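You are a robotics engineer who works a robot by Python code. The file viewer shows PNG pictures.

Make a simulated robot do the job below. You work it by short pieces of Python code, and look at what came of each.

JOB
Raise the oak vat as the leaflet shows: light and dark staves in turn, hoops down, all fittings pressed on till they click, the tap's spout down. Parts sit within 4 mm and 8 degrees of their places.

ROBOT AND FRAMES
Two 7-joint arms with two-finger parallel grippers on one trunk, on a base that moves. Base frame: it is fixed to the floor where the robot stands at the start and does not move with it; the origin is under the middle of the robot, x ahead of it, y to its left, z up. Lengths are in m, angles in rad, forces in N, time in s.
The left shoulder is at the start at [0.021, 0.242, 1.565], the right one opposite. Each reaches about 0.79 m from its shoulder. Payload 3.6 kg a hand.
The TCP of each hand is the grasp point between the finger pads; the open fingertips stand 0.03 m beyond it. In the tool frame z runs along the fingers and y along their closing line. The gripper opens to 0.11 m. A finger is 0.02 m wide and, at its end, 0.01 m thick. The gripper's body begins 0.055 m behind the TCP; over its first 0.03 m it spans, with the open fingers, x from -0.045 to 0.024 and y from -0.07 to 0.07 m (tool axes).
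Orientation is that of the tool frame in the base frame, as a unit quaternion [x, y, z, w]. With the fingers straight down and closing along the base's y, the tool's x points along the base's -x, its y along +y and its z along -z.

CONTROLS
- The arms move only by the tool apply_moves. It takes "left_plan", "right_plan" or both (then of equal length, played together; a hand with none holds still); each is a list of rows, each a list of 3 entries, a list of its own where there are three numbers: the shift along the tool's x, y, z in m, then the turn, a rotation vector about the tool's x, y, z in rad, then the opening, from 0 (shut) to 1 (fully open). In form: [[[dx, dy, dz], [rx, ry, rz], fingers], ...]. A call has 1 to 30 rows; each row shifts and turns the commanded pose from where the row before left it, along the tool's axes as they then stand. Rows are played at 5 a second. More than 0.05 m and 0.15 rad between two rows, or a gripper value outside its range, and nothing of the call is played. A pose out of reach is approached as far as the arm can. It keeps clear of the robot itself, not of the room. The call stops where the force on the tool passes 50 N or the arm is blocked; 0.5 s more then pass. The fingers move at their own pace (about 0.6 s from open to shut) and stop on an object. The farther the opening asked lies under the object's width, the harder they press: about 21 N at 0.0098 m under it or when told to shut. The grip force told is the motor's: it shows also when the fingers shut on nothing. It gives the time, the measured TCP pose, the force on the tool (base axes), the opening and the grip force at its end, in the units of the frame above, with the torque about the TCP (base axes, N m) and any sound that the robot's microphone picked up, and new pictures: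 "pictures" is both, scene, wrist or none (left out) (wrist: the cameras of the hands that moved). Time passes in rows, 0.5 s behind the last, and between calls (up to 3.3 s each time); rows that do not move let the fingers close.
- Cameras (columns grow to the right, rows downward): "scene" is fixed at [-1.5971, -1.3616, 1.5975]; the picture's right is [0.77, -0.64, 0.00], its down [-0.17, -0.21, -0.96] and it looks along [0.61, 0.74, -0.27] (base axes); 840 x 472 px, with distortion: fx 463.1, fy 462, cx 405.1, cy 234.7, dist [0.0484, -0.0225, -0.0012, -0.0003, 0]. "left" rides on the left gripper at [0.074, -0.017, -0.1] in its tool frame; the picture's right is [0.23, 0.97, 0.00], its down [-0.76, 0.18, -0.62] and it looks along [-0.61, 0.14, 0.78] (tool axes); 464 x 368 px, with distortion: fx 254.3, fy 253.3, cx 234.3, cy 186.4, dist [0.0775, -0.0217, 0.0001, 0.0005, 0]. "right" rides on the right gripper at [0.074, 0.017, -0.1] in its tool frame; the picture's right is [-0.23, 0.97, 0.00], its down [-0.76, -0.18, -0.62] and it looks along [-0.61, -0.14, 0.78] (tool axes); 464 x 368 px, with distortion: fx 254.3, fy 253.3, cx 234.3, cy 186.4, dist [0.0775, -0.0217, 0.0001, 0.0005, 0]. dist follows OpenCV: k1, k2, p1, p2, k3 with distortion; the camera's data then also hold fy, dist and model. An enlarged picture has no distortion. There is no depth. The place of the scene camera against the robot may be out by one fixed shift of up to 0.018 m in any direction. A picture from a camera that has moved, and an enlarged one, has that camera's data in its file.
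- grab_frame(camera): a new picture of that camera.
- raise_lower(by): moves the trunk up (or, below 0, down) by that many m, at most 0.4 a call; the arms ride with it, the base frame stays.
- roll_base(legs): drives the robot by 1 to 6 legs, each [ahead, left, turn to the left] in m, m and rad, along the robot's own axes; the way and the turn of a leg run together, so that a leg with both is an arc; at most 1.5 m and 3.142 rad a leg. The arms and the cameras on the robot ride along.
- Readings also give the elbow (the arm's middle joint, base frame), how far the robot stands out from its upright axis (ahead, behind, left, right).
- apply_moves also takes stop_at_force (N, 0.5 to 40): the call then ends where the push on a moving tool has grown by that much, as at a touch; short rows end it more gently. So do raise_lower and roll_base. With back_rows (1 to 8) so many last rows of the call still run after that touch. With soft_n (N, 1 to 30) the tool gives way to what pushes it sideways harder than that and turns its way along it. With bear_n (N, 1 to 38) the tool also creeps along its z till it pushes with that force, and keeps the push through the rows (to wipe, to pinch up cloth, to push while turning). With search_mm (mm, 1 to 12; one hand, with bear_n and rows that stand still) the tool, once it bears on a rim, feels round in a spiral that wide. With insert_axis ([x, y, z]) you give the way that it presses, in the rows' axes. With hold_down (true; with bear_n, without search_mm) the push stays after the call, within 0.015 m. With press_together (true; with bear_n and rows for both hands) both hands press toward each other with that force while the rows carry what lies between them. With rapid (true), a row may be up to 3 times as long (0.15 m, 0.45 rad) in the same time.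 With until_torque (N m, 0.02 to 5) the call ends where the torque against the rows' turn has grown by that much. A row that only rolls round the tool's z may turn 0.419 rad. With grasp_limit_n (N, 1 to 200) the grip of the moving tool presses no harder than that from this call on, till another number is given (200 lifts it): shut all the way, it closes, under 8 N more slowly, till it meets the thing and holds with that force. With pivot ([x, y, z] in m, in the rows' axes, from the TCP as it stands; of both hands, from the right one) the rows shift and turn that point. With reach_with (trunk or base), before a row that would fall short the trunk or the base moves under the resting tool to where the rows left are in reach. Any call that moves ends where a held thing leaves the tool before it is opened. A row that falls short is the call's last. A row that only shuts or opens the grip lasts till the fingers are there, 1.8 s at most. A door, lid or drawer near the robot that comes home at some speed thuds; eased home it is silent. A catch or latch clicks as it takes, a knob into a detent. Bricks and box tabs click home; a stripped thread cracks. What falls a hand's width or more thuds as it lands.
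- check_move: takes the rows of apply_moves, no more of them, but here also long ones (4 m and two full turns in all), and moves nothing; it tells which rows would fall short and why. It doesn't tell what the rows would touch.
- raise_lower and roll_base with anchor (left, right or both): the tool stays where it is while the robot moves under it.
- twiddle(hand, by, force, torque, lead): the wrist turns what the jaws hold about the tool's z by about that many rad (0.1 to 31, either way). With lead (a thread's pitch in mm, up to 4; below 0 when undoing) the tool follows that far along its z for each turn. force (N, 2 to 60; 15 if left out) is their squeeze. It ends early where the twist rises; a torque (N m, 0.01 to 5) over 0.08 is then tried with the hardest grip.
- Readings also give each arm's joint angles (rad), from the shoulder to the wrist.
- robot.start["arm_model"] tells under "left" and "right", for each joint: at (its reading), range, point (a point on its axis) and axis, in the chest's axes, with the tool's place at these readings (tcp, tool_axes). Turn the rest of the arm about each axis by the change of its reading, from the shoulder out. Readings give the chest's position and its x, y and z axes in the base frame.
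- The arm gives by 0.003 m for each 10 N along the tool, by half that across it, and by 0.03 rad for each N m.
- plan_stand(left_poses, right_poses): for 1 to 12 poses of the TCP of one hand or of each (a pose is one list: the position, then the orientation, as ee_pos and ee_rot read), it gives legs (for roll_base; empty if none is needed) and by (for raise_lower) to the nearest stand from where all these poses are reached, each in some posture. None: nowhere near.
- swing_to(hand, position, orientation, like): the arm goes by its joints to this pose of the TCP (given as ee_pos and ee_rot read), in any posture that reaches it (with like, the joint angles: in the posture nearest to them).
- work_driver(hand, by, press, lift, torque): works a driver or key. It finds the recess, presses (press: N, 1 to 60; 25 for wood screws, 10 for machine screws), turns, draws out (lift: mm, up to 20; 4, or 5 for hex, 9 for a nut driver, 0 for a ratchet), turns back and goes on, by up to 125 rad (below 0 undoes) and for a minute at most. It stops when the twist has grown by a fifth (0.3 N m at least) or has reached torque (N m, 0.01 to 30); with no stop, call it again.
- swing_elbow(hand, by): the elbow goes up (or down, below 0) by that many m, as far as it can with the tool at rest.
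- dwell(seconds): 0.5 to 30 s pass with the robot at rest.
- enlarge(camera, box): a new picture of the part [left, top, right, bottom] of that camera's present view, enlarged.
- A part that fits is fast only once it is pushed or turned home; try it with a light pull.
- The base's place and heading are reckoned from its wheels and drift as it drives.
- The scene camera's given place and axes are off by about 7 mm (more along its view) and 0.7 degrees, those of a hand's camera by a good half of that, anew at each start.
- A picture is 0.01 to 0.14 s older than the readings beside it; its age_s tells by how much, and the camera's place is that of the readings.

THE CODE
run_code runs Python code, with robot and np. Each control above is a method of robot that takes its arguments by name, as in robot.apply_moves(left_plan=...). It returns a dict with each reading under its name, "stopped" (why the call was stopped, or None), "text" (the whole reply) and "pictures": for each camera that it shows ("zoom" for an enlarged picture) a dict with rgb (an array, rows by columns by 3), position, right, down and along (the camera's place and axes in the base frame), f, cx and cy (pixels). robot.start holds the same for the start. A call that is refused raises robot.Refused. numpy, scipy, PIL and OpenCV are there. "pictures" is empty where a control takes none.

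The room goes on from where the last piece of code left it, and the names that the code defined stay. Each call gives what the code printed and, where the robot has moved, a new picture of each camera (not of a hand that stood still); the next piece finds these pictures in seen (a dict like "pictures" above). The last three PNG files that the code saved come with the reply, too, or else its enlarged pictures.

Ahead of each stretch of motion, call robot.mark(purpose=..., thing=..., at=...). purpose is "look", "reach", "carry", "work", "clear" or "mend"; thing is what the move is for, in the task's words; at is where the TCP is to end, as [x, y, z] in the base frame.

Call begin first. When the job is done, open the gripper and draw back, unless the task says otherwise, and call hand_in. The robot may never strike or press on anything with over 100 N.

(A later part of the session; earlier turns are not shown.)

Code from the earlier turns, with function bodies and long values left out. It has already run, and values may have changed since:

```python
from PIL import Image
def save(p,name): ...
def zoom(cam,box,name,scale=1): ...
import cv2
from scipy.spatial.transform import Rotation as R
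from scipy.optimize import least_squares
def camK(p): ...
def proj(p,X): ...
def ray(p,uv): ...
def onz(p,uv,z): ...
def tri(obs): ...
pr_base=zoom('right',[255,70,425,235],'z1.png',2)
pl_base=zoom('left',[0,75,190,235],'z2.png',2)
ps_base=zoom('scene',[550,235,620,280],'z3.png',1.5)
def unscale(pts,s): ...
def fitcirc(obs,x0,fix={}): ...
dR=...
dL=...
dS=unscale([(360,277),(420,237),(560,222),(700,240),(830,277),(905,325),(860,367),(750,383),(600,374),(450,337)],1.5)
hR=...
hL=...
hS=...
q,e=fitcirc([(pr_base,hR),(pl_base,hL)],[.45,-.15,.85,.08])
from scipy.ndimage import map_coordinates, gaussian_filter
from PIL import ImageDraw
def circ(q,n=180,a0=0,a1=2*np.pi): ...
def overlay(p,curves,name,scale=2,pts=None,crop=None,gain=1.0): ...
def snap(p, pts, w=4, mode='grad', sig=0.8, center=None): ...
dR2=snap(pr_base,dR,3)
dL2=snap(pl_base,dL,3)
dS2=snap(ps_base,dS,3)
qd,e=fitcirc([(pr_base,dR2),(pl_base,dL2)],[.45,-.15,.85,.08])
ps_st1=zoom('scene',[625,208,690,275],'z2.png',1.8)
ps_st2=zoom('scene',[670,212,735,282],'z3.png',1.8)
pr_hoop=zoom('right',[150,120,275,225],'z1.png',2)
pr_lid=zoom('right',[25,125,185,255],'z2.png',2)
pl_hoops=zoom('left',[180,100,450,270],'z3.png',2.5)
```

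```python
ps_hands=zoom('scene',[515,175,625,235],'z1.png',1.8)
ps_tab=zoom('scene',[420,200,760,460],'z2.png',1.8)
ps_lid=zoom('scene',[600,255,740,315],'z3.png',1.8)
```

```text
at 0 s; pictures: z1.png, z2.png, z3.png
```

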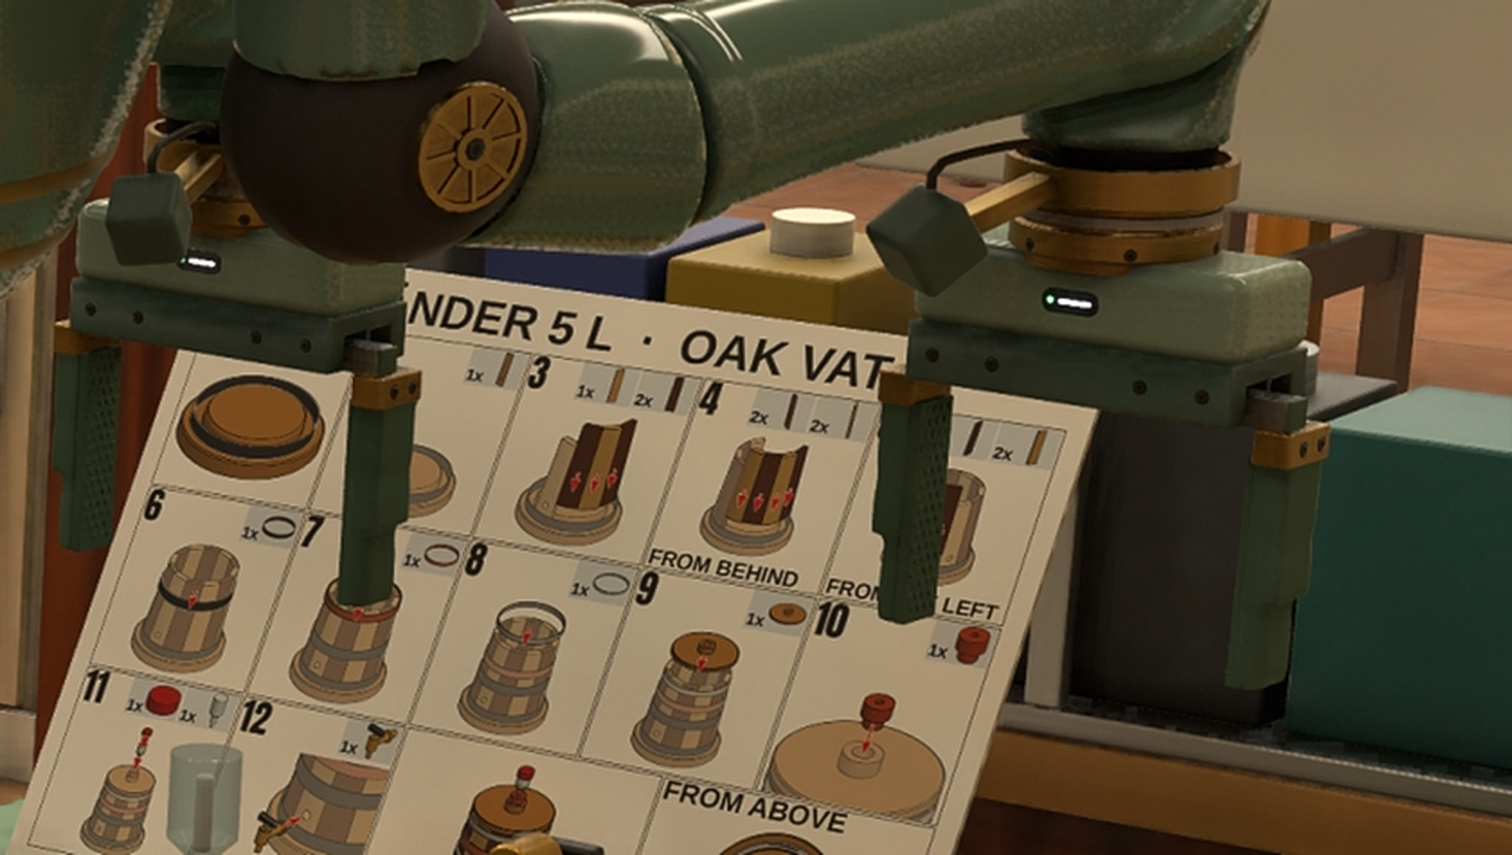

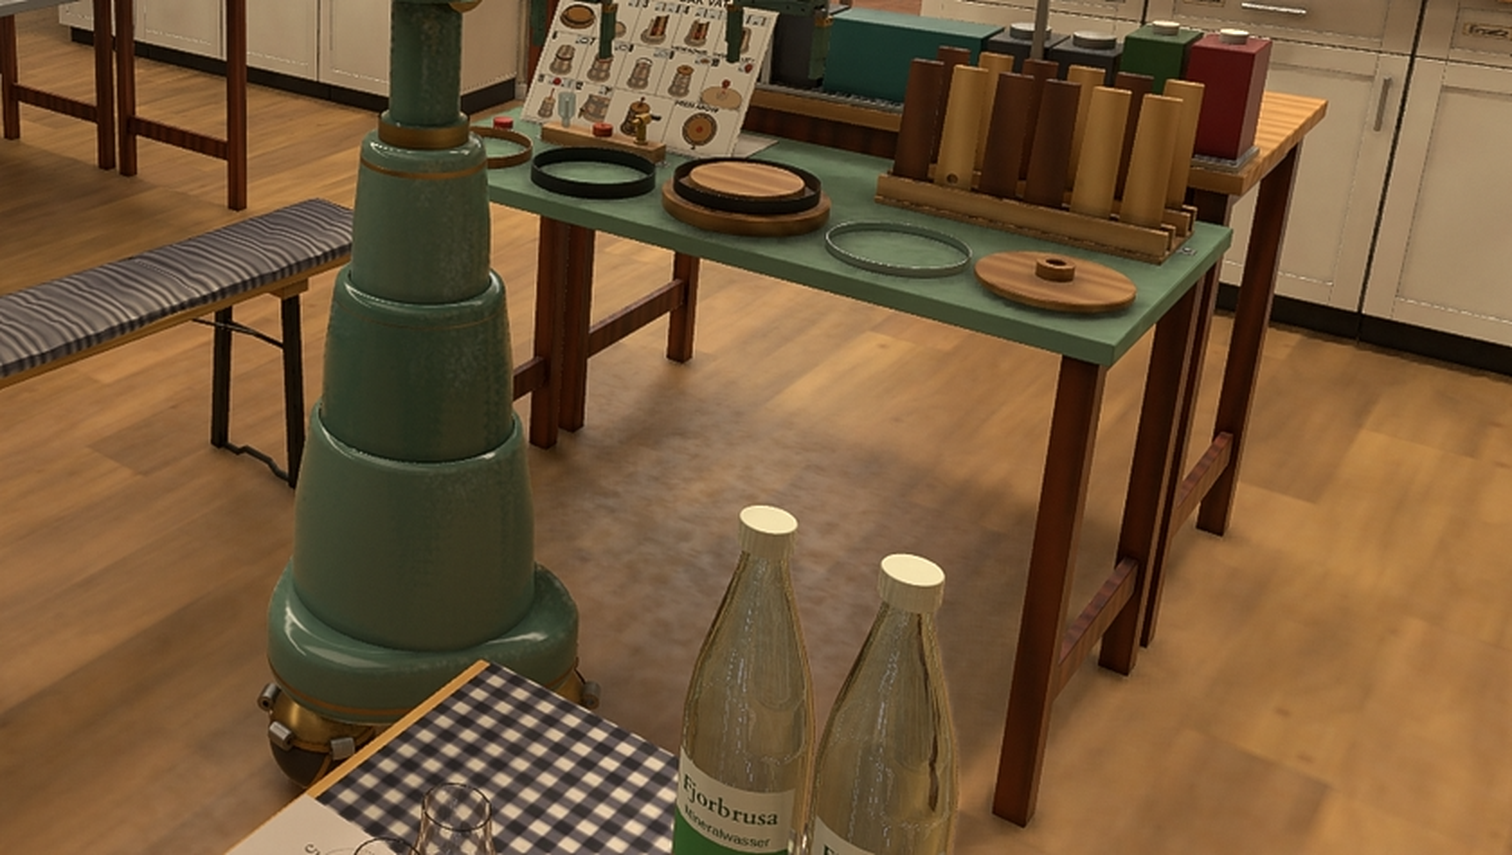

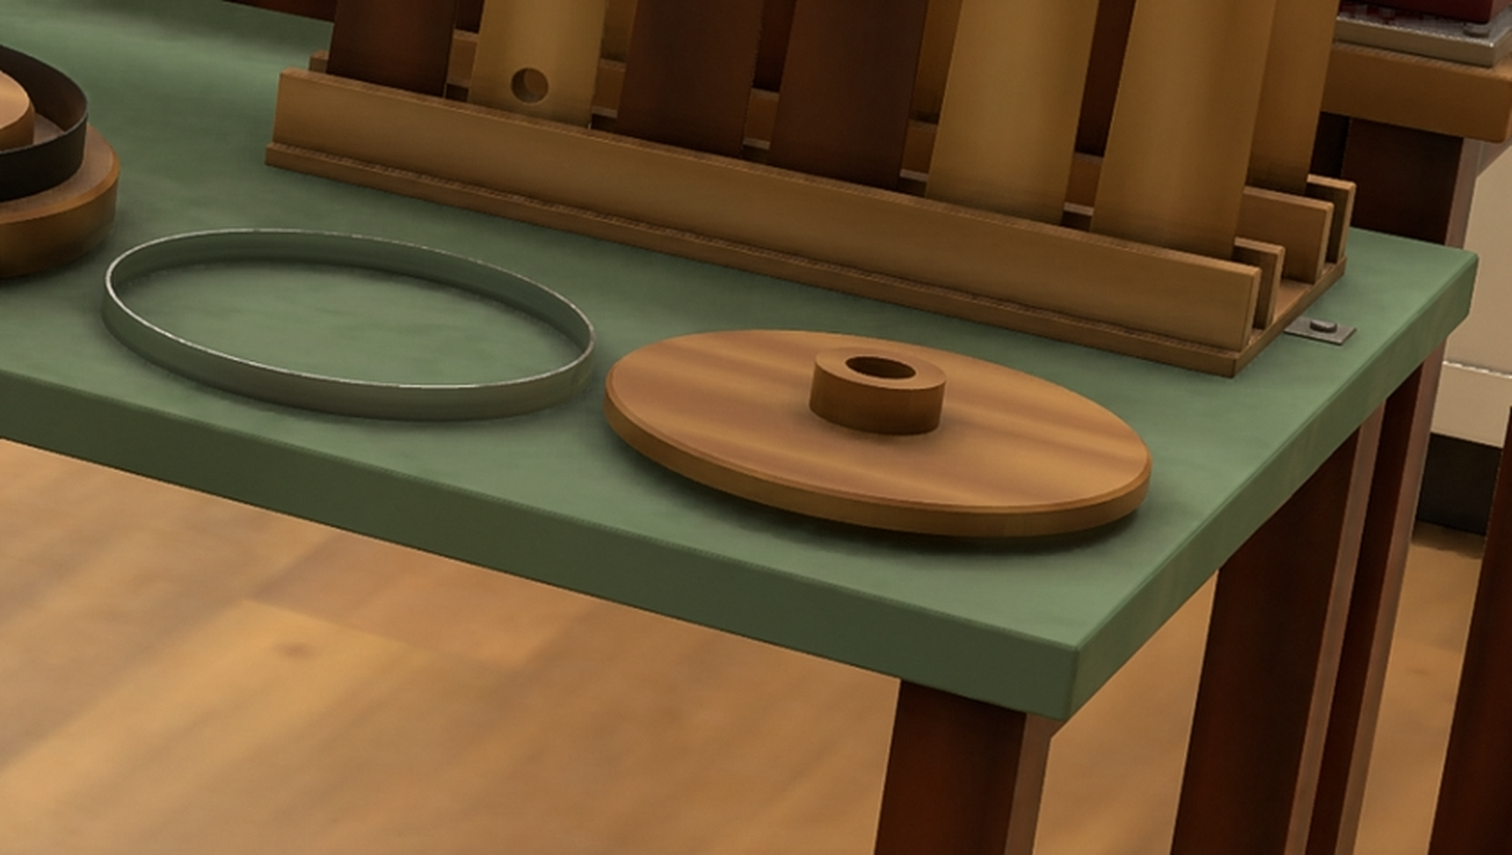

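```python
CORR={'scene':np.zeros(6),'left':np.zeros(6),'right':np.zeros(6)}
def cor(p,cam,c6=None):
    c6=CORR[cam] if c6 is None else c6
    K,d,Rm,c=camK(p); R2=R.from_rotvec(c6[:3]).as_matrix()@Rm
    q=dict(p); q['right'],q['down'],q['along']=R2; q['position']=c+Rm.T@c6[3:]; return q
def circres(p,pts,q):
    # distance of picked points from the projected circle, in rad
    P=onz(p,pts,q[2]); a=np.arctan2(P[:,1]-q[1],P[:,0]-q[0])
    out=np.zeros(len(pts))
    C=np.c_[q[0]+q[3]*np.cos(a),q[1]+q[3]*np.sin(a),np.full(len(a),q[2])]
    T=np.c_[-np.sin(a),np.cos(a),0*a]
    c,v=ray(p,pts); n=np.cross(C-c,T); n/=np.linalg.norm(n,axis=1,keepdims=True)
    return (n*v).sum(1)
gR=snap(pr_hoop,unscale([(122,370),(140,285),(200,205),(300,145),(430,121),(560,140),(680,205),(760,300),(784,400),(760,500),(690,585),(580,640),(470,655),(340,633),(220,565),(145,470)],2),3,'ridge')
gS=snap(ps_lid,unscale([(106,280),(140,245),(250,229),(400,241),(520,278),(580,315),(593,342),(540,376),(430,386),(300,373),(180,342),(125,310)],1.8),2,'ridge')
bL=unscale([(58,410),(80,330),(170,245),(300,215),(420,235),(505,300),(546,400),(520,500),(440,575),(300,616),(180,600),(85,520)],2.5)
cL=snap(pl_hoops,unscale([(705,375),(800,325),(915,303),(1020,326),(1070,380),(1080,440),(1045,520),(970,592),(895,632),(610,570)],2.5),2,'ridge')
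ps_fit=zoom('scene',[515,225,575,262],'tmp.png',1.5)
bS=unscale([(134,470),(180,410),(300,378),(450,373),(620,393),(760,430),(840,472),(855,505),(780,562),(600,585),(420,578),(260,548),(165,507)],1.5)
lidS=unscale([(612,372),(660,341),(750,331),(1000,358),(1100,401),(1146,455),(1090,498),(990,506),(850,490),(720,455),(640,415)],1.8)
lidR=unscale([(293,385),(320,310),(400,260),(480,250),(555,258),(750,350),(795,420),(806,480),(780,555),(720,598),(650,615)],2)
CIRC={'disc':[('right',pr_base,dR2),('left',pl_base,dL2),('scene',ps_base,dS2)],
      'h0':[('right',pr_base,hR),('left',pl_base,hL),('scene',ps_base,hS)],
      'galv':[('right',pr_hoop,gR),('scene',ps_lid,gS)],
      'black':[('left',pl_hoops,bL),('scene',ps_fit,bS)],
      'lid':[('right',pr_lid,lidR),('scene',ps_lid,lidS)]}
C0={'disc':[.568,-.175,.823,.082],'h0':[.568,-.175,.824,.105],'galv':[.55,-.42,.79,.09],'black':[.55,.07,.8,.1],'lid':[.55,-.62,.8,.09]}
PTS={'corner':[('right',pr_lid,unscale([(74,206)],2)),('scene',ps_lid,unscale([(1077,649)],1.8))],
     'screw':[('left',pl_hoops,unscale([(145,648)],2.5)),('scene',ps_fit,unscale([(906,466)],1.5)),('right',pr_base,unscale([(926,500)],2))],
     'bung':[('left',pl_hoops,unscale([(390,743)],2.5)),('scene',ps_fit,unscale([(549,249)],1.5))],
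     'blkA':[('left',pl_hoops,unscale([(170,656)],2.5)),('scene',ps_fit,unscale([(834,392)],1.5))],
     'blkB':[('left',pl_hoops,unscale([(613,706)],2.5)),('scene',ps_fit,unscale([(192,253)],1.5))],
     'rackA':[('right',pr_base,unscale([(222,709)],2)),('scene',ps_st1,unscale([(344,681)],1.8))]}
st=robot.start
KNOWN=[('scene',ps_hands,unscale([(1228,683)],1.8),np.array(st['right_ee_pos'])+[-.01,-.055,-.03]),
       ('scene',ps_hands,unscale([(903,622)],1.8),np.array(st['right_ee_pos'])+[-.01,.055,-.03]),
       ('scene',ps_hands,unscale([(338,601)],1.8),np.array(st['left_ee_pos'])+[-.01,-.055,-.03]),
       ('scene',ps_hands,unscale([(80,550)],1.8),np.array(st['left_ee_pos'])+[-.01,.055,-.03])]
cams=['scene','left','right']; SIG={'scene':3e-4,'left':1.2e-3,'right':1.2e-3}
def BA():
    ck=list(CIRC);pk=list(PTS)
    x0=np.r_[np.concatenate([CORR[c] for c in cams]),np.concatenate([C0[k] for k in ck]),np.concatenate([tri([(p,uv) for c,p,uv in PTS[k]])[0] for k in pk])]
    def un(x):
        cc={c:x[6*i:6*i+6] for i,c in enumerate(cams)}; o=18
        Q={k:x[o+4*i:o+4*i+4] for i,k in enumerate(ck)}; o+=4*len(ck)
        P={k:x[o+3*i:o+3*i+3] for i,k in enumerate(pk)}; return cc,Q,P
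    def res(x):
        cc,Q,P=un(x); r=[]
        r+=list(cc['scene']/np.r_[[.008]*3,[.008]*3])
        for c in('left','right'): r+=list(cc[c]/np.r_[[.005]*3,[.003]*3])
        for k in ck:
            for c,p,pts in CIRC[k]: r+=list(circres(cor(p,c,cc[c]),pts,Q[k])/SIG[c])
        for k in pk:
            for c,p,uv in PTS[k]: r+=list(((proj(cor(p,c,cc[c]),P[k])-uv)/p['f']/SIG[c]/1.5).ravel())
        for c,p,uv,X in KNOWN: r+=list(((proj(cor(p,c,cc[c]),X)-uv)/p['f']/SIG[c]/2).ravel())
        r+=list((Q['disc'][:2]-Q['h0'][:2])/.0003)
        return np.array(r)
    s=least_squares(res,x0,loss='soft_l1',x_scale=0.01); return un(s.x),s
(cc,Q,P),s=BA()
print(cc);print(Q);print(P);print(np.round(s.fun,1))
```

```text
{'scene': array([ 0.0044,  0.0056, -0.0203, -0.003 ,  0.0034,  0.0076]), 'left': array([-0.0092, -0.0062,  0.0024,  0.0065,  0.0018,  0.0015]), 'right': array([ 0.0025,  0.0005,  0.0013, -0.0013, -0.0016, -0.0084])}
{'disc': array([ 0.5745, -0.1709,  0.8126,  0.0844]), 'h0': array([ 0.5744, -0.1706,  0.8134,  0.1092]), 'galv': array([ 0.5722, -0.4165,  0.772 ,  0.0954]), 'black': array([0.5374, 0.0868, 0.7834, 0.1009]), 'lid': array([ 0.5921, -0.6212,  0.7764,  0.0948])}
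{'corner': array([ 0.4612, -0.7457,  0.7547]), 'screw': array([0.6967, 0.0502, 0.76  ]), 'bung': array([0.6905, 0.1739, 0.803 ]), 'blkA': array([0.6712, 0.0597, 0.7869]), 'blkB': array([0.6581, 0.2822, 0.7853]), 'rackA': array([ 0.7693, -0.2868,  0.7555])}
[ 0.5  0.7 -2.5 -0.4  0.4  1.  -1.8 -1.2  0.5  2.2  0.6  0.5  0.5  0.1  0.3 -0.4 -0.5 -2.8 -0.3  0.6  2.   0.1  0.1 -0.1 -0.3 -0.3 -0.5 -0.3 -0.3  0.   0.2
  0.2 -0.2 -0.1  0.1  0.2  0.2  0.2 -0.1 -0.3 -0.3 -0.2  2.1  0.1  0.6  0.5 -0.1 -0.7 -0.1  0.1 -0.4 -2.   0.4 -0.2 -0.  -0.  -5.2 -0.9 -0.9  0.4 -0.8 -0.1
 -0.1 -0.6  0.8  0.2  0.6  0.4  0.7  0.6 -0.8 -0.3 -0.3 -0.3  0.4  0.6  0.  -0.1  1.1 -1.6 -0.4  0.8 -0.2  0.8 -0.7 -0.9  0.2 -0.5  0.3 -1.2 -0.2  0.3  1.
 -0.3  0.1  0.4 -1.  -0.6  0.1  0.8  1.6  0.   0.1 -0.   0.   0.1 -0.2 -0.2 -0.2 -0.2 -0.1  0.2  0.3  0.4  0.3  0.1  0.1  0.3  0.   0.   0.2 -0.3 -0.8 -0.7
 -0.1  0.1  0.   0.4  0.5 -3.8 -0.5  1.8 -0.3  1.1 -1.  -0.5 -0.1 -0.9  0.2  4.  -0.3  0.3  0.4  1.4  0.8 -0.6 -0.9  0.5  0.8  0.3 -0.7 -0.3  0.4  0.7 -0.2
  0.2  0.6 -0.1 -0.4  3.9  1.6 -0.1 -0.1 -0.3 -0.6 -0.2 -0.5 -0.8  3.5  1.7 -0.6  0.8  0.5 -0.7 -1.3 -1.5  0.2 -0.6  0.4 -0.4 -0.1 -0.5 -0.2  0.2  0.2  0.7
 -0.1  0.  -0.1  0.   0.2 -0.1  0.2 -0.1 -0.1  0.  -0.1 -0.   0.2 -0.3  0.3 -0.2 -1.1 -0.4  1.  -0.1 -0.9  0.2  0.2  0.2  0.3 -1.1]
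at 0 s; pictures: tmp.png
```

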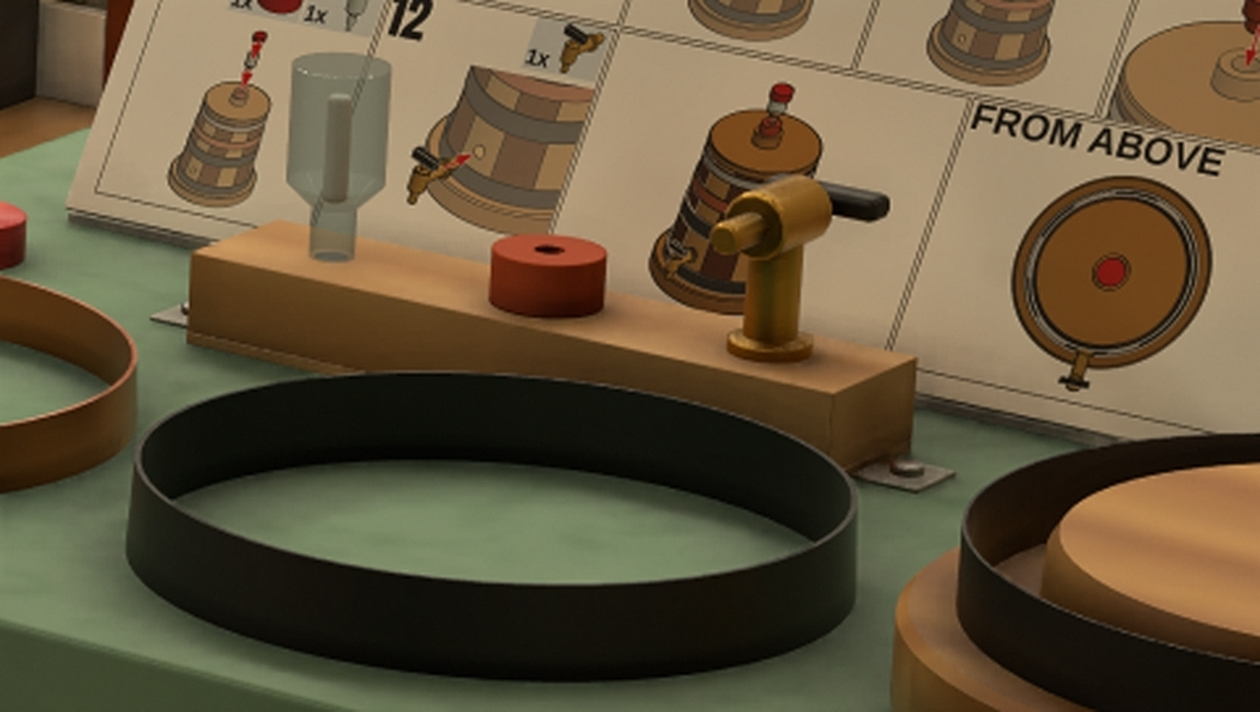

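```python
CORR.update(cc); ZT=0.756
def S(p,pts,s,z): return onz(cor(p,'scene'),unscale(pts,s),z)
A=S(ps_st1,[(344,681)],1.8,ZT)[0]; B,Bk=S(ps_st2,[(893,835),(1014,727)],1.8,ZT)
print(A,B,Bk,np.degrees(np.arctan2(*(B-A)[[0,1]]*[1,-1])),np.degrees(np.arctan2(*(Bk-B)[[1,0]])))
print('table corners',S(ps_lid,[(1077,649),(1477,254)],1.8,ZT))
ey=(A-B)/np.linalg.norm(A-B); ex=np.array([ey[1],-ey[0],0])
def onplane(p,uv,P0,n):
    c,v=ray(p,uv); return c+v*(((P0-c)@n)/(v@n))[:,None]
def rk(P): return np.c_[(P-B)@ex,(P-B)@ey,P[:,2]-ZT]
print('rack end profile',rk(onplane(cor(ps_st2,'scene'),unscale([(893,835),(893,808),(905,800),(915,717),(924,714),(914,792),(930,782),(940,695),(949,693),(985,738),(995,645),(1003,643),(1012,710),(1021,625),(1028,622),(1016,705)],1.8),B,ey)))
for d in (0.025,0.032):
    print('front tops',d,rk(onplane(cor(ps_st1,'scene'),unscale([(489,125),(614,141),(656,150),(786,167),(830,178),(964,196),(1011,206),(1149,225),(1198,234),(1343,255)],1.8),B+ex*d,ex)))
print('front bottoms',rk(onplane(cor(ps_st1,'scene'),unscale([(414,574),(549,601),(577,608),(717,636),(746,643),(890,672),(922,679),(1072,709),(1106,717),(1259,747),(647,589),(626,589),(669,589)],1.8),B+ex*0.013,ex)))
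print('back tops',rk(onplane(cor(ps_st1,'scene'),unscale([(593,77),(717,92),(757,101),(886,116),(927,127),(1060,143),(1105,152),(1242,170),(1288,179),(1431,198)],1.8),B+ex*0.095,ex)))
print('leaflet',S(ps_tab,[(521,121),(733,156),(779,141)],1.8,ZT),'cap',S(ps_tab,[(503,125)],1.8,ZT))
print('copper',fitcirc([(cor(pl_hoops,'left'),cL)],[.5,.3,.775,.1],{'z':.776}))
# base profile
q=Q['h0']; 
for nm,pts in {'plate top':[(226,350),(1030,415),(700,497),(450,466)],'hoop bottom':[(279,355),(400,435),(700,475),(900,460),(980,415)],'disc side':[(348,320),(912,360)],'disc top':[(360,277),(905,325)]}.items():
    print(nm,fitcirc([(cor(ps_base,'scene'),unscale(pts,1.5))],[q[0],q[1],.79,.11],{'x':q[0],'y':q[1]}))
```

```text
[ 0.7672 -0.2875  0.756 ] [ 0.7997 -0.6862  0.756 ] [ 0.9619 -0.6761  0.756 ] 4.660416260550936 3.5724921455858794
table corners [[ 0.457  -0.7467  0.756 ]
 [ 1.038  -0.7048  0.756 ]]
rack end profile [[ 0.      0.      0.    ]
 [-0.0076  0.      0.0132]
 [ 0.01   -0.      0.0114]
 [ 0.0032 -0.      0.0472]
 [ 0.0172 -0.      0.0445]
 [ 0.0228  0.      0.0111]
 [ 0.047   0.      0.0083]
 [ 0.0386 -0.      0.0465]
 [ 0.0533 -0.      0.0433]
 [ 0.1301  0.      0.0035]
 [ 0.119   0.      0.0456]
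 [ 0.1327  0.      0.0429]
 [ 0.1703  0.      0.0043]
 [ 0.1595 -0.      0.0434]
 [ 0.1714 -0.      0.0415]
 [ 0.1761  0.      0.0049]]
front tops 0.025 [[0.025  0.3775 0.236 ]
 [0.025  0.3299 0.2371]
 [0.025  0.314  0.2361]
 [0.025  0.2662 0.2371]
 [0.025  0.2501 0.2354]
 [0.025  0.2027 0.2363]
 [0.025  0.1862 0.2352]
 [0.025  0.1392 0.2359]
 [0.025  0.1227 0.2353]
 [0.025  0.0752 0.2357]]
front tops 0.032 [[0.032  0.38   0.2343]
 [0.032  0.3321 0.2354]
 [0.032  0.3162 0.2344]
 [0.032  0.2683 0.2354]
 [0.032  0.2521 0.2337]
 [0.032  0.2046 0.2346]
 [0.032  0.188  0.2335]
 [0.032  0.1409 0.2342]
 [0.032  0.1244 0.2336]
 [0.032  0.0767 0.234 ]]
front bottoms [[0.013  0.382  0.0474]
 [0.013  0.329  0.0476]
 [0.013  0.3181 0.047 ]
 [0.013  0.2652 0.0472]
 [0.013  0.2543 0.0468]
 [0.013  0.2018 0.0469]
 [0.013  0.1903 0.0467]
 [0.013  0.1377 0.0469]
 [0.013  0.126  0.0465]
 [0.013  0.0743 0.0469]
 [0.013  0.293  0.0607]
 [0.013  0.3008 0.059 ]
 [0.013  0.2849 0.0625]]
back tops [[0.095  0.3636 0.2453]
 [0.095  0.3162 0.2465]
 [0.095  0.301  0.2452]
 [0.095  0.2534 0.2466]
 [0.095  0.2383 0.2446]
 [0.095  0.191  0.2458]
 [0.095  0.1751 0.2449]
 [0.095  0.1282 0.2455]
 [0.095  0.1126 0.2446]
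 [0.095  0.0654 0.2453]]
leaflet [[ 0.7415  0.3915  0.756 ]
 [ 0.8303 -0.0021  0.756 ]
 [ 0.9715 -0.0105  0.756 ]] cap [[0.695  0.3981 0.756 ]]
copper (array([0.5209, 0.3256, 0.776 , 0.0994]), 0.00021439046978224589)
plate top (array([ 0.5744, -0.1706,  0.7886,  0.1245]), 0.000325348869019298)
hoop bottom (array([ 0.5744, -0.1706,  0.7899,  0.1097]), 0.0021732576348069553)
disc side (array([ 0.5744, -0.1706,  0.8038,  0.088 ]), 2.0816681711721685e-17)
disc top (array([ 0.5744, -0.1706,  0.831 ,  0.1005]), 3.1547112144814093e-11)
at 0 s; pictures: none, as the robot has not moved
```

```python
AM=robot.start['arm_model']
def rotm(a,t):
    K=np.array([[0,-a[2],a[1]],[a[2],0,-a[0]],[-a[1],a[0],0]]); return np.eye(3)+np.sin(t)*K+(1-np.cos(t))*K@K
ARM={h:dict(at=np.array(m['at']),rng=np.array(m['range']),pt=np.array(m['point']),ax=np.array(m['axis'])/np.linalg.norm(m['axis'],axis=1)[:,None],tcp=np.array(m['tcp']),Rt=R.from_matrix(np.array(m['tool_axes']).T).as_matrix()) for h,m in AM.items()}
def fk(h,q):
    m=ARM[h]; Rm=np.eye(3); t=np.zeros(3); P=[];Ax=[]
    for i in range(7):
        P.append(Rm@m['pt'][i]+t); Ax.append(Rm@m['ax'][i])
        Ri=rotm(m['ax'][i],q[i]-m['at'][i]); t=t+Rm@(m['pt'][i]-Ri@m['pt'][i]); Rm=Rm@Ri
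    return Rm@m['tcp']+t,Rm@m['Rt'],np.array(P),np.array(Ax)
def ik(h,p,Rt,q0,n=60,margin=0.06):
    m=ARM[h]; q=np.array(q0,float); lo=m['rng'][:,0]+margin; hi=m['rng'][:,1]-margin
    for k in range(n):
        x,Rm,P,Ax=fk(h,q); e=np.r_[p-x,0.3*R.from_matrix(Rt@Rm.T).as_rotvec()]
        if np.linalg.norm(e)<2e-4: break
        J=np.r_[np.cross(Ax,x-P).T,0.3*Ax.T]
        dq=J.T@np.linalg.solve(J@J.T+2e-4*np.eye(6),e)
        blk=((q<=lo+1e-6)&(dq<0))|((q>=hi-1e-6)&(dq>0))
        if blk.any():
            J[:,blk]=0; dq=J.T@np.linalg.solve(J@J.T+2e-4*np.eye(6),e)
        dq*=min(1,0.3/max(1e-9,np.abs(dq).max())); q=np.clip(q+dq,lo,hi)
    return q,float(np.linalg.norm(e))
def Rz(a): return rotm(np.array([0,0,1.]),a)
def tochest(stand,p,Rt):
    x,y,th,zc=stand; M=Rz(th); return M.T@(np.array(p)-[x,y,zc]),M.T@Rt
D=np.radians
def stave_R(az,lean,side):
    # tool frame on a stave whose outer face looks to azimuth az; side=+1: tool y outward
    n=np.array([np.cos(az),np.sin(az),0]); z=-np.array([0,0,1.])*np.cos(lean)+n*np.sin(lean)
    y=side*(n*np.cos(lean)+np.array([0,0,1.])*np.sin(lean)); return np.c_[np.cross(y,z),y,z]
TY=D(3.8); ey=np.array([-np.sin(TY),np.cos(TY),0]); ex=np.array([np.cos(TY),np.sin(TY),0])
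VC=np.array([.5744,-.1706,0])
B0=np.array([.797,-.686,0])
front=[B0+ex*.038+ey*(.356-.0637*i)+[0,0,.98] for i in range(6)]
back=[B0+ex*.158+ey*(.356-.0637*i)+[0,0,.98] for i in range(6)]
slots=[(VC+0.087*np.array([np.cos(a),np.sin(a),0])+[0,0,1.0],a) for a in np.pi+TY+D(30)*np.arange(12)]
print(np.array(front),np.array(back))
def pose7(p,Rm): return list(map(float,p))+list(map(float,R.from_matrix(Rm).as_quat()))
ps=[pose7(p+[0,0,dz],stave_R(np.pi+TY,D(3.5),1)) for p in (front[0],front[5],back[0],back[5]) for dz in (0,.06)]+[pose7(slots[i][0],stave_R(slots[i][1],D(3.5),1)) for i in (0,3,6,9)]
r=robot.plan_stand(right_poses=ps); print(r['text'] if 'text' in r else r)
for h in ARM:
    x,Rm,P,Ax=fk(h,ARM[h]['at']); print(np.linalg.norm(P[3]-P[1]),np.linalg.norm(P[5]-P[3]),np.linalg.norm(x-P[5]))
```

```text
[[ 0.8113 -0.3283  0.98  ]
 [ 0.8155 -0.3918  0.98  ]
 [ 0.8198 -0.4554  0.98  ]
 [ 0.824  -0.5189  0.98  ]
 [ 0.8282 -0.5825  0.98  ]
 [ 0.8324 -0.6461  0.98  ]] [[ 0.9311 -0.3203  0.98  ]
 [ 0.9353 -0.3839  0.98  ]
 [ 0.9395 -0.4474  0.98  ]
 [ 0.9437 -0.511   0.98  ]
 [ 0.9479 -0.5746  0.98  ]
 [ 0.9522 -0.6381  0.98  ]]
legs: [[0.3, -0.375, 0.0], [0.0, 0.0, 1.047]]
by: -0.2
0.31336944650045256 0.2894163436988312 0.19000023684195771
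0.313355788202484 0.289470516633387 0.19000044736789437
at 0 s; pictures: scene
```

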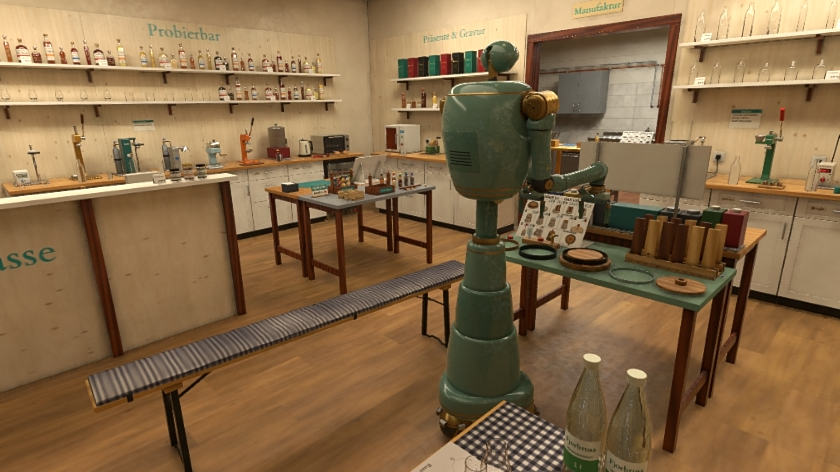

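```python
ps_rob=zoom('scene',[400,30,640,300],'z1.png',1.8)
def axisprof(p,pts,s):
    c,v=ray(cor(p,'scene'),unscale(pts,s)); out=[]
    for d in v:
        t=-(c[:2]@d[:2])/(d[:2]@d[:2]); X=c+t*d; out.append((np.hypot(X[0],X[1]),X[2]))
    return np.array(out)
print(axisprof(ps_tab,[(462,60),(484,155),(490,270),(503,290),(512,415),(527,450),(535,580),(578,620),(598,695),(362,155),(336,290),(310,440),(268,610)],1.8))
print('table front edge',S(ps_tab,[(490,191),(800,274),(1114,346)],1.8,ZT))
print('legs',S(ps_tab,[(1027,827),(545,447)],1.8,0))
```

```text
[[0.0473 1.0767]
 [0.0821 0.941 ]
 [0.0968 0.7697]
 [0.1161 0.7408]
 [0.1367 0.5464]
 [0.1604 0.4931]
 [0.1816 0.2801]
 [0.2468 0.2264]
 [0.2825 0.1062]
 [0.0875 0.9354]
 [0.1219 0.7289]
 [0.1581 0.4865]
 [0.2214 0.1951]]
table front edge [[ 0.3676  0.1684  0.756 ]
 [ 0.3964 -0.3616  0.756 ]
 [ 0.4562 -0.7465  0.756 ]]
legs [[ 0.4829 -0.7285  0.    ]
 [ 0.8912  0.4024  0.    ]]
at 0 s; pictures: z1.png
```

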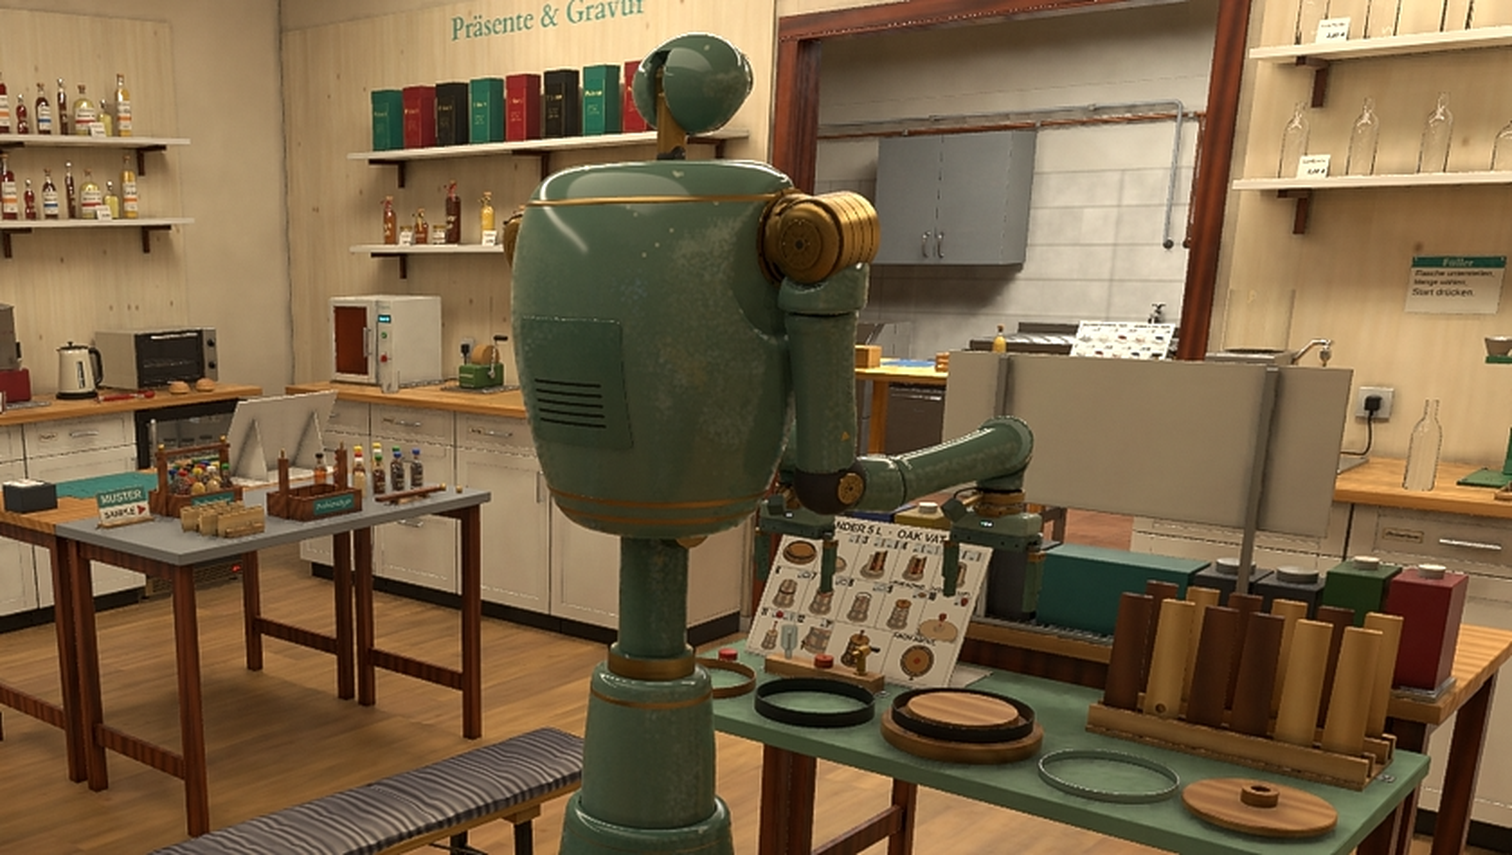

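```python
from scipy.spatial.transform import Slerp
def follow(h,stand,q,pa,Ra,pb,Rb,yaw=None,n=12):
    worst=0
    for s in np.linspace(0,1,n+1)[1:]:
        if yaw is None: Rm=Slerp([0,1],R.from_matrix([Ra,Rb]))(s).as_matrix()
        else: Rm=Rz(yaw*s)@Slerp([0,1],R.from_matrix([Ra,Rz(-yaw)@Rb]))(s).as_matrix()
        p,Rc=tochest(stand,pa+(pb-pa)*s,Rm); q,e=ik(h,p,Rc,q); worst=max(worst,e)
    return q,worst
order=[front[1],front[0],front[4],front[2],front[5],front[3],back[1],back[0],back[3],back[2],back[5],back[4]]
def evalstand(stand,verbose=False):
    x,y,th,zc=stand; M=Rz(th); q=ARM['right']['at'].copy()
    p0=M@np.array([.354,-.316,0])+[x,y,1.087]; R0=M@ARM['right']['Rt']
    sh=M@np.array([.0196,-.2416,0])+[x,y,zc]
    out=[]
    q,e=follow('right',stand,q,p0,R0,p0,R0,n=1); pa,Ra=p0,R0; ya=np.pi+th
    for k in range(12):
        side=1 if k<=6 else -1
        yp=D(270)+TY if side==1 else D(450)+TY
        Rp=stave_R(np.pi+TY,D(3.5),side); pp=order[k]+[0,0,.04]
        q,e1=follow('right',stand,q,pa,Ra,pp,Rp,yaw=yp-ya); q1=q.copy()
        dy=D(30*k) if side==1 else D(30*k-360)
        ps_,az=slots[k]; Rs=stave_R(az,D(3.5),side)
        q,e2=follow('right',stand,q,pp,Rp,ps_+[0,0,.03],Rs,yaw=dy); pa,Ra,ya=ps_+[0,0,.03],Rs,yp+dy
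        w1=np.linalg.norm(pp-Rp[:,2]*.19-sh); w2=np.linalg.norm(pa-Rs[:,2]*.19-sh)
        el=M@fk('right',q)[2][3]+[x,y,zc]
        out.append((e1,e2,w1,w2))
        if verbose: print(k,round(e1,4),round(e2,4),round(w1,3),round(w2,3),q1.round(2),q.round(2),el.round(2))
    return np.array(out).max(0)
for stand in [(.28,-.42,D(45),1.365),(.28,-.42,D(55),1.365),(.28,-.45,D(45),1.365),(.28,-.38,D(45),1.365),(.28,-.38,D(35),1.33),(.28,-.42,D(45),1.42),(.26,-.40,D(50),1.365)]:
    print(np.round(stand,2),evalstand(stand))
evalstand((.28,-.40,D(48),1.365),True)
```

```text
[ 0.28 -0.42  0.79  1.36] [0.0037 0.0002 0.5647 0.516 ]
[ 0.28 -0.42  0.96  1.36] [0.2062 0.2239 0.5287 0.4779]
[ 0.28 -0.45  0.79  1.36] [0.0034 0.0002 0.5789 0.5437]
[ 0.28 -0.38  0.79  1.36] [0.004  0.0027 0.5476 0.4795]
[ 0.28 -0.38  0.61  1.33] [0.0285 0.0085 0.5776 0.5071]
[ 0.28 -0.42  0.79  1.42] [0.0002 0.0002 0.5822 0.5341]
[ 0.26 -0.4   0.87  1.36] [0.004  0.0002 0.555  0.4847]
0 0.004 0.0002 0.417 0.4 [ 0.2   0.64 -0.02  1.81  2.8   2.62  1.45] [ 0.53  0.1  -0.96  1.89  2.53  2.8   2.29] [ 0.59 -0.42  1.1 ]
1 0.0002 0.0 0.442 0.367 [ 0.38  0.57 -0.2   1.69  2.8   2.58  1.56] [ 0.54  0.25 -1.01  2.03  2.64  2.8   1.86] [ 0.63 -0.45  1.11]
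2 0.0002 0.0002 0.4 0.348 [-0.27  0.64  0.63  1.89  2.8   2.64  0.97] [ 0.54  0.38 -0.98  2.11  2.69  2.8   1.31] [ 0.65 -0.48  1.12]
3 0.0 0.0 0.402 0.351 [0.01 0.67 0.2  1.88 2.8  2.64 1.31] [ 0.56  0.47 -0.94  2.09  2.8   2.7   0.79] [ 0.68 -0.5   1.13]
4 0.0001 0.0001 0.414 0.375 [-0.34  0.61  0.81  1.82  2.79  2.63  0.78] [ 0.58  0.48 -0.86  2.    2.8   2.66  0.17] [ 0.68 -0.5   1.13]
5 0.0 0.0 0.396 0.409 [-0.11  0.6   0.45  1.9   2.6   2.79  0.96] [ 0.62  0.42 -0.82  1.84  2.8   2.59 -0.42] [ 0.68 -0.48  1.14]
6 0.0001 0.0 0.525 0.445 [0.59 0.38 0.3  1.22 2.26 2.56 0.89] [ 0.67  0.3  -0.8   1.68  2.8   2.5  -0.95] [ 0.67 -0.44  1.14]
7 0.0001 0.0001 0.545 0.472 [ 0.71  0.5  -0.13  1.08  2.8   2.32 -1.77] [ 0.46 -0.34 -0.14  1.54  1.77  2.61  0.89] [ 0.5  -0.36  1.12]
8 0.0002 0.0007 0.508 0.486 [ 0.7   0.22  0.98  1.33  1.64  2.52 -2.88] [ 0.49 -0.34 -0.25  1.46  1.92  2.56  0.56] [ 0.5  -0.35  1.12]
9 0.0001 0.0002 0.513 0.484 [ 0.42  0.67  0.12  1.3   2.8   2.43 -2.  ] [ 0.47 -0.32 -0.39  1.47  2.    2.6   0.17] [ 0.5  -0.36  1.12]
10 0.0002 0.0002 0.523 0.466 [ 0.12  0.8   0.6   1.24  2.8   2.4  -2.38] [ 0.5  -0.17 -0.66  1.57  2.25  2.69 -0.12] [ 0.53 -0.38  1.11]
11 0.0001 0.0002 0.512 0.436 [ 0.19  0.76  0.44  1.31  2.8   2.44 -2.25] [ 0.52 -0.04 -0.84  1.72  2.4   2.76 -0.47] [ 0.56 -0.4   1.1 ]
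at 0 s; pictures: none, as the robot has not moved
```

```python
for stand in [(.28,-.39,D(52),1.45),(.28,-.39,D(52),1.48),(.28,-.38,D(55),1.47),(.28,-.36,D(50),1.46)]:
    print(np.round(stand,2),evalstand(stand))
evalstand((.28,-.39,D(52),1.46),True)
LAST=dict(robot.start)
def upd(r):
    global LAST
    if 'left_ee_pos' in r: LAST=r
    return r
def cur(h): return np.array(LAST[h+'_ee_pos'],float),R.from_quat(LAST[h+'_ee_rot']).as_matrix()
GRIP={'left':1.0,'right':1.0}
def dense(wps,p0,R0,g0,v,w,blend):
    P=[np.array(p0,float)];Q=[R0];G=[g0]
    for wp in wps:
        p,Rm,g=(list(wp)+[None,None])[:3]
        P.append(P[-1] if p is None else np.array(p,float)); Q.append(Q[-1] if Rm is None else Rm); G.append(G[-1] if g is None else g)
    pp=[P[0]];qq=[R.from_matrix(Q[0]).as_quat()];gg=[G[0]]
    for i in range(1,len(P)):
        rv=R.from_matrix(Q[i-1].T@Q[i]).as_rotvec(); T=max(np.linalg.norm(P[i]-P[i-1])/v,np.linalg.norm(rv)/w,1e-3); n=max(1,int(np.ceil(T*20)))
        for s in np.arange(1,n+1)/n:
            pp.append(P[i-1]+(P[i]-P[i-1])*s); q=(R.from_matrix(Q[i-1])*R.from_rotvec(rv*s)).as_quat()
            qq.append(q if q@qq[-1]>0 else -q); gg.append(G[i-1]+(G[i]-G[i-1])*s)
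    A=np.c_[np.array(pp),np.array(qq),np.array(gg)]; k=max(1,int(blend*20))
    A=np.r_[np.repeat(A[:1],k,0),A,np.repeat(A[-1:],k,0)]
    return np.stack([np.convolve(A[:,j],np.ones(k+1)/(k+1),'valid') for j in range(8)],1)
def sample(A,n):
    t=np.linspace(0,len(A)-1,n+1); B=np.stack([np.interp(t,np.arange(len(A)),A[:,j]) for j in range(8)],1)
    return [(b[:3],R.from_quat(b[3:7]).as_matrix(),float(np.clip(b[7],0,1))) for b in B]
def torows(poses):
    return [[list(map(float,a[1].T@(b[0]-a[0]))),list(map(float,R.from_matrix(a[1].T@b[1]).as_rotvec())),b[2]] for a,b in zip(poses[:-1],poses[1:])]
def plan(paths,v=0.045,w=0.135,blend=1.5,start={}):
    A={h:dense(wps,*(start.get(h) or cur(h)),GRIP[h],v,w,blend) for h,wps in paths.items()}
    n=max(int(np.ceil((len(a)-1)/20)) for a in A.values())
    return {h:sample(a,n) for h,a in A.items()}
def brief(r):
    s='t=%.1f stopped=%s'%(r['clock'],r['stopped'])
    for h in('left','right'): s+='\n %s p=%s F=%s M=%s w=%.4f gf=%.1f q=%s'%(h,np.array(r[h+'_ee_pos']),r[h+'_ft_force'],r[h+'_moment'],r[h+'_gripper_width'],r[h+'_gripper_force'],np.round(r[h+'_joint angles'],2))
    extra=[l for l in r['text'].split('\n') if not l.startswith(('clock','left_','right_','trunk travel','robot x','stands out','chest'))]
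    print(s,'\n',' | '.join(extra))
def play(poses,hold=0,quiet=False,**kw):
    rows={h:torows(p)+[[[0,0,0],[0,0,0],p[-1][2]]]*hold for h,p in poses.items()}; n=len(next(iter(rows.values())))
    m=int(np.ceil(n/30)); cuts=np.linspace(0,n,m+1).round().astype(int)
    for a,b in zip(cuts[:-1],cuts[1:]):
        r=upd(robot.apply_moves(**{h+'_plan':rw[a:b] for h,rw in rows.items()},**kw))
        for h in rows: GRIP[h]=rows[h][b-1][2]
        if r['stopped']: break
    if not quiet or r['stopped']:
        brief(r)
        for h,p in poses.items():
            x,Rm=cur(h); print(' err',h,((x-p[-1][0])*1e3).round(1),'mm',np.degrees(R.from_matrix(Rm@p[-1][1].T).as_rotvec()).round(2),'deg; rows',n)
    return r
def check(poses):
    rows={h+'_plan':torows(p if len(p)<=31 else [p[i] for i in np.linspace(0,len(p)-1,31).round().astype(int)]) for h,p in poses.items()}
    r=robot.check_move(**rows); print(r['text'] if isinstance(r,dict) and 'text' in r else r); return r
def go(left=None,right=None,v=0.045,w=0.135,blend=1.5,**kw):
    return play(plan({h:x for h,x in(('left',left),('right',right)) if x},v,w,blend),**kw)
```

```text
[ 0.28 -0.39  0.91  1.45] [0.0002 0.0002 0.5577 0.4954]
[ 0.28 -0.39  0.91  1.48] [0.0002 0.0002 0.5713 0.5101]
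[ 0.28 -0.38  0.96  1.47] [0.0002 0.0002 0.5579 0.4862]
[ 0.28 -0.36  0.87  1.46] [0.0002 0.0002 0.5637 0.4822]
0 0.0 0.0 0.446 0.423 [0.03 0.39 0.25 1.67 2.71 2.32 1.38] [ 0.04 -0.16 -0.52  1.78  2.12  2.46  1.97] [ 0.45 -0.45  1.16]
1 0.0 0.0 0.466 0.394 [0.18 0.32 0.13 1.57 2.63 2.32 1.44] [ 0.06  0.07 -0.65  1.91  2.28  2.54  1.57] [ 0.51 -0.49  1.15]
2 0.0001 0.0 0.44 0.377 [-0.26  0.39  0.75  1.7   2.8   2.28  0.96] [ 0.04  0.18 -0.6   1.98  2.31  2.57  1.  ] [ 0.54 -0.52  1.15]
3 0.0 0.0 0.435 0.38 [-0.06  0.33  0.47  1.73  2.61  2.37  1.14] [ 0.12  0.34 -0.63  1.97  2.55  2.47  0.62] [ 0.59 -0.53  1.17]
4 0.0001 0.0 0.456 0.4 [-0.28  0.39  0.92  1.62  2.8   2.26  0.78] [ 0.21  0.39 -0.62  1.89  2.68  2.37  0.13] [ 0.62 -0.52  1.18]
5 0.0 0.0 0.433 0.43 [-0.14  0.33  0.64  1.73  2.63  2.37  0.98] [ 0.34  0.39 -0.67  1.75  2.8   2.25 -0.33] [ 0.64 -0.49  1.19]
6 0.0001 0.0001 0.546 0.462 [0.48 0.35 0.49 1.07 2.48 2.12 1.1 ] [ 0.42  0.29 -0.65  1.59  2.8   2.18 -0.86] [ 0.63 -0.45  1.19]
7 0.0001 0.0 0.562 0.487 [ 0.56  0.43  0.12  0.93  2.8   1.99 -1.73] [ 0.31 -0.34  0.01  1.45  2.06  2.12  1.18] [ 0.47 -0.37  1.19]
8 0.0002 0.0001 0.535 0.5 [ 0.21  0.57  0.52  1.15  2.8   2.1  -2.1 ] [ 0.34 -0.34 -0.1   1.38  2.14  2.1   0.81] [ 0.47 -0.36  1.19]
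9 0.0 0.0001 0.537 0.498 [ 0.3   0.54  0.37  1.14  2.8   2.1  -1.97] [ 0.31 -0.34 -0.22  1.39  2.19  2.12  0.39] [ 0.47 -0.36  1.19]
10 0.0001 0.0002 0.554 0.482 [ 0.12  0.66  0.81  1.    2.8   2.03 -2.36] [ 0.22 -0.34 -0.32  1.48  2.17  2.2  -0.1 ] [ 0.45 -0.38  1.18]
11 0.0001 0.0002 0.541 0.455 [ 0.15  0.61  0.67  1.11  2.8   2.08 -2.23] [ 0.09 -0.34 -0.37  1.62  2.08  2.29 -0.68] [ 0.42 -0.41  1.17]
at 0 s; pictures: none, as the robot has not moved
```

```python
def arc_to(x,y,th):
    x0,y0,t0=LAST['robot x, y, heading']; d=Rz(-t0)[:2,:2]@np.array([x-x0,y-y0]); t=th-t0
    k=1 if abs(t)<1e-6 else (t/2)/np.sin(t/2); a=k*Rz(-t/2)[:2,:2]@d; return [float(a[0]),float(a[1]),float(t)]
robot.mark(purpose='reach',thing='light stave with the tap hole',at=[0.743,-0.306,1.087])
r=upd(robot.roll_base(legs=[arc_to(.272,-.39,D(52))])); brief(r); print(r['robot x, y, heading'])
if not r['stopped']:
    r=upd(robot.raise_lower(by=-0.10,anchor='both')); brief(r); print(r['chest position'],r['robot x, y, heading'])
```

```text
t=4.3 stopped=None
 left p=[ 0.481  -0.1304  1.057 ] F=[0.6, -0.1, 0.8] M=[0.0, 0.0, -0.04] w=0.1097 gf=0.0 q=[ 0.32 -0.05 -0.79  1.31  0.81 -1.91  1.39]
 right p=[ 0.7361 -0.3297  1.0875] F=[0.1, 0.2, -0.5] M=[-0.02, -0.02, -0.02] w=0.1097 gf=0.0 q=[ 0.1  -0.08  0.31  1.67  2.28  2.17  2.06] 
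 
[0.273, -0.407, 0.888]
t=6.0 stopped=None
 left p=[ 0.482  -0.1303  1.0574] F=[0.1, 0.6, -0.2] M=[0.0, 0.0, -0.01] w=0.1097 gf=0.0 q=[ 0.28 -0.1  -0.69  1.53  0.93 -2.27  1.53]
 right p=[ 0.7366 -0.3299  1.0879] F=[-0.6, -0.8, 0.4] M=[-0.02, 0.0, 0.02] w=0.1097 gf=0.2 q=[0.1  0.08 0.18 1.86 2.15 2.59 1.93] 
 left hand out of reach, approached as far as the arm can: row 1
[0.2699, -0.4032, 1.5] [0.2728, -0.4069, 0.888]
at 6 s; pictures: scene, right, left
```

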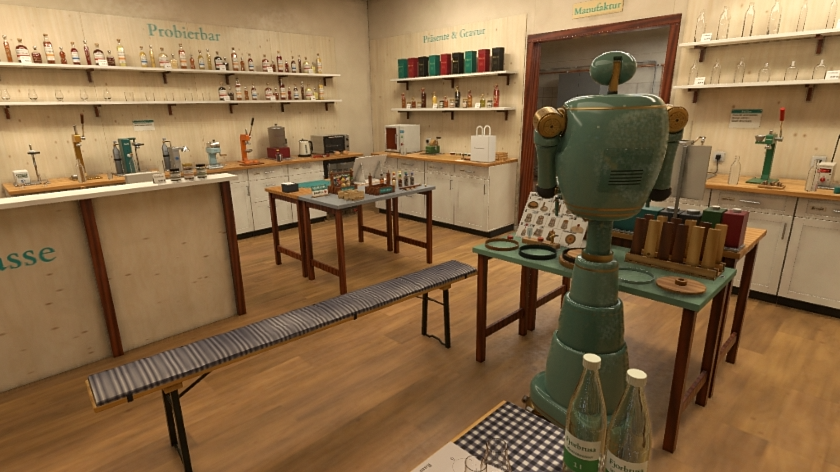

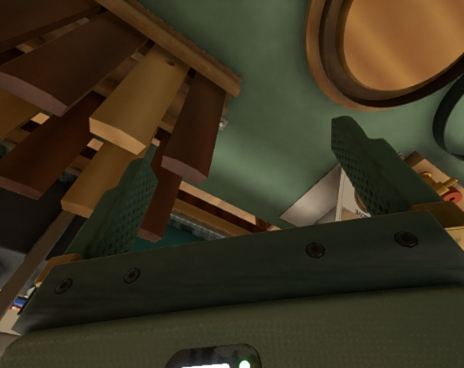

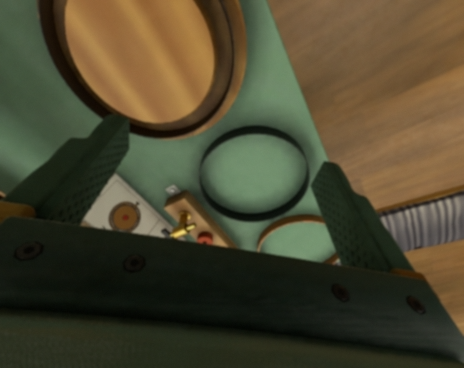

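```python
V1={k:v for k,v in seen.items()}; V1pose={h:cur(h) for h in('left','right')}
v1r_st=zoom('right',[0,30,250,228],'z1.png',3)
v1r_b=zoom('right',[290,0,464,138],'z2.png',2.5)
v1l_b=zoom('left',[30,0,260,182],'z3.png',2.5)
```

```text
at 6 s; pictures: z1.png, z2.png, z3.png
```

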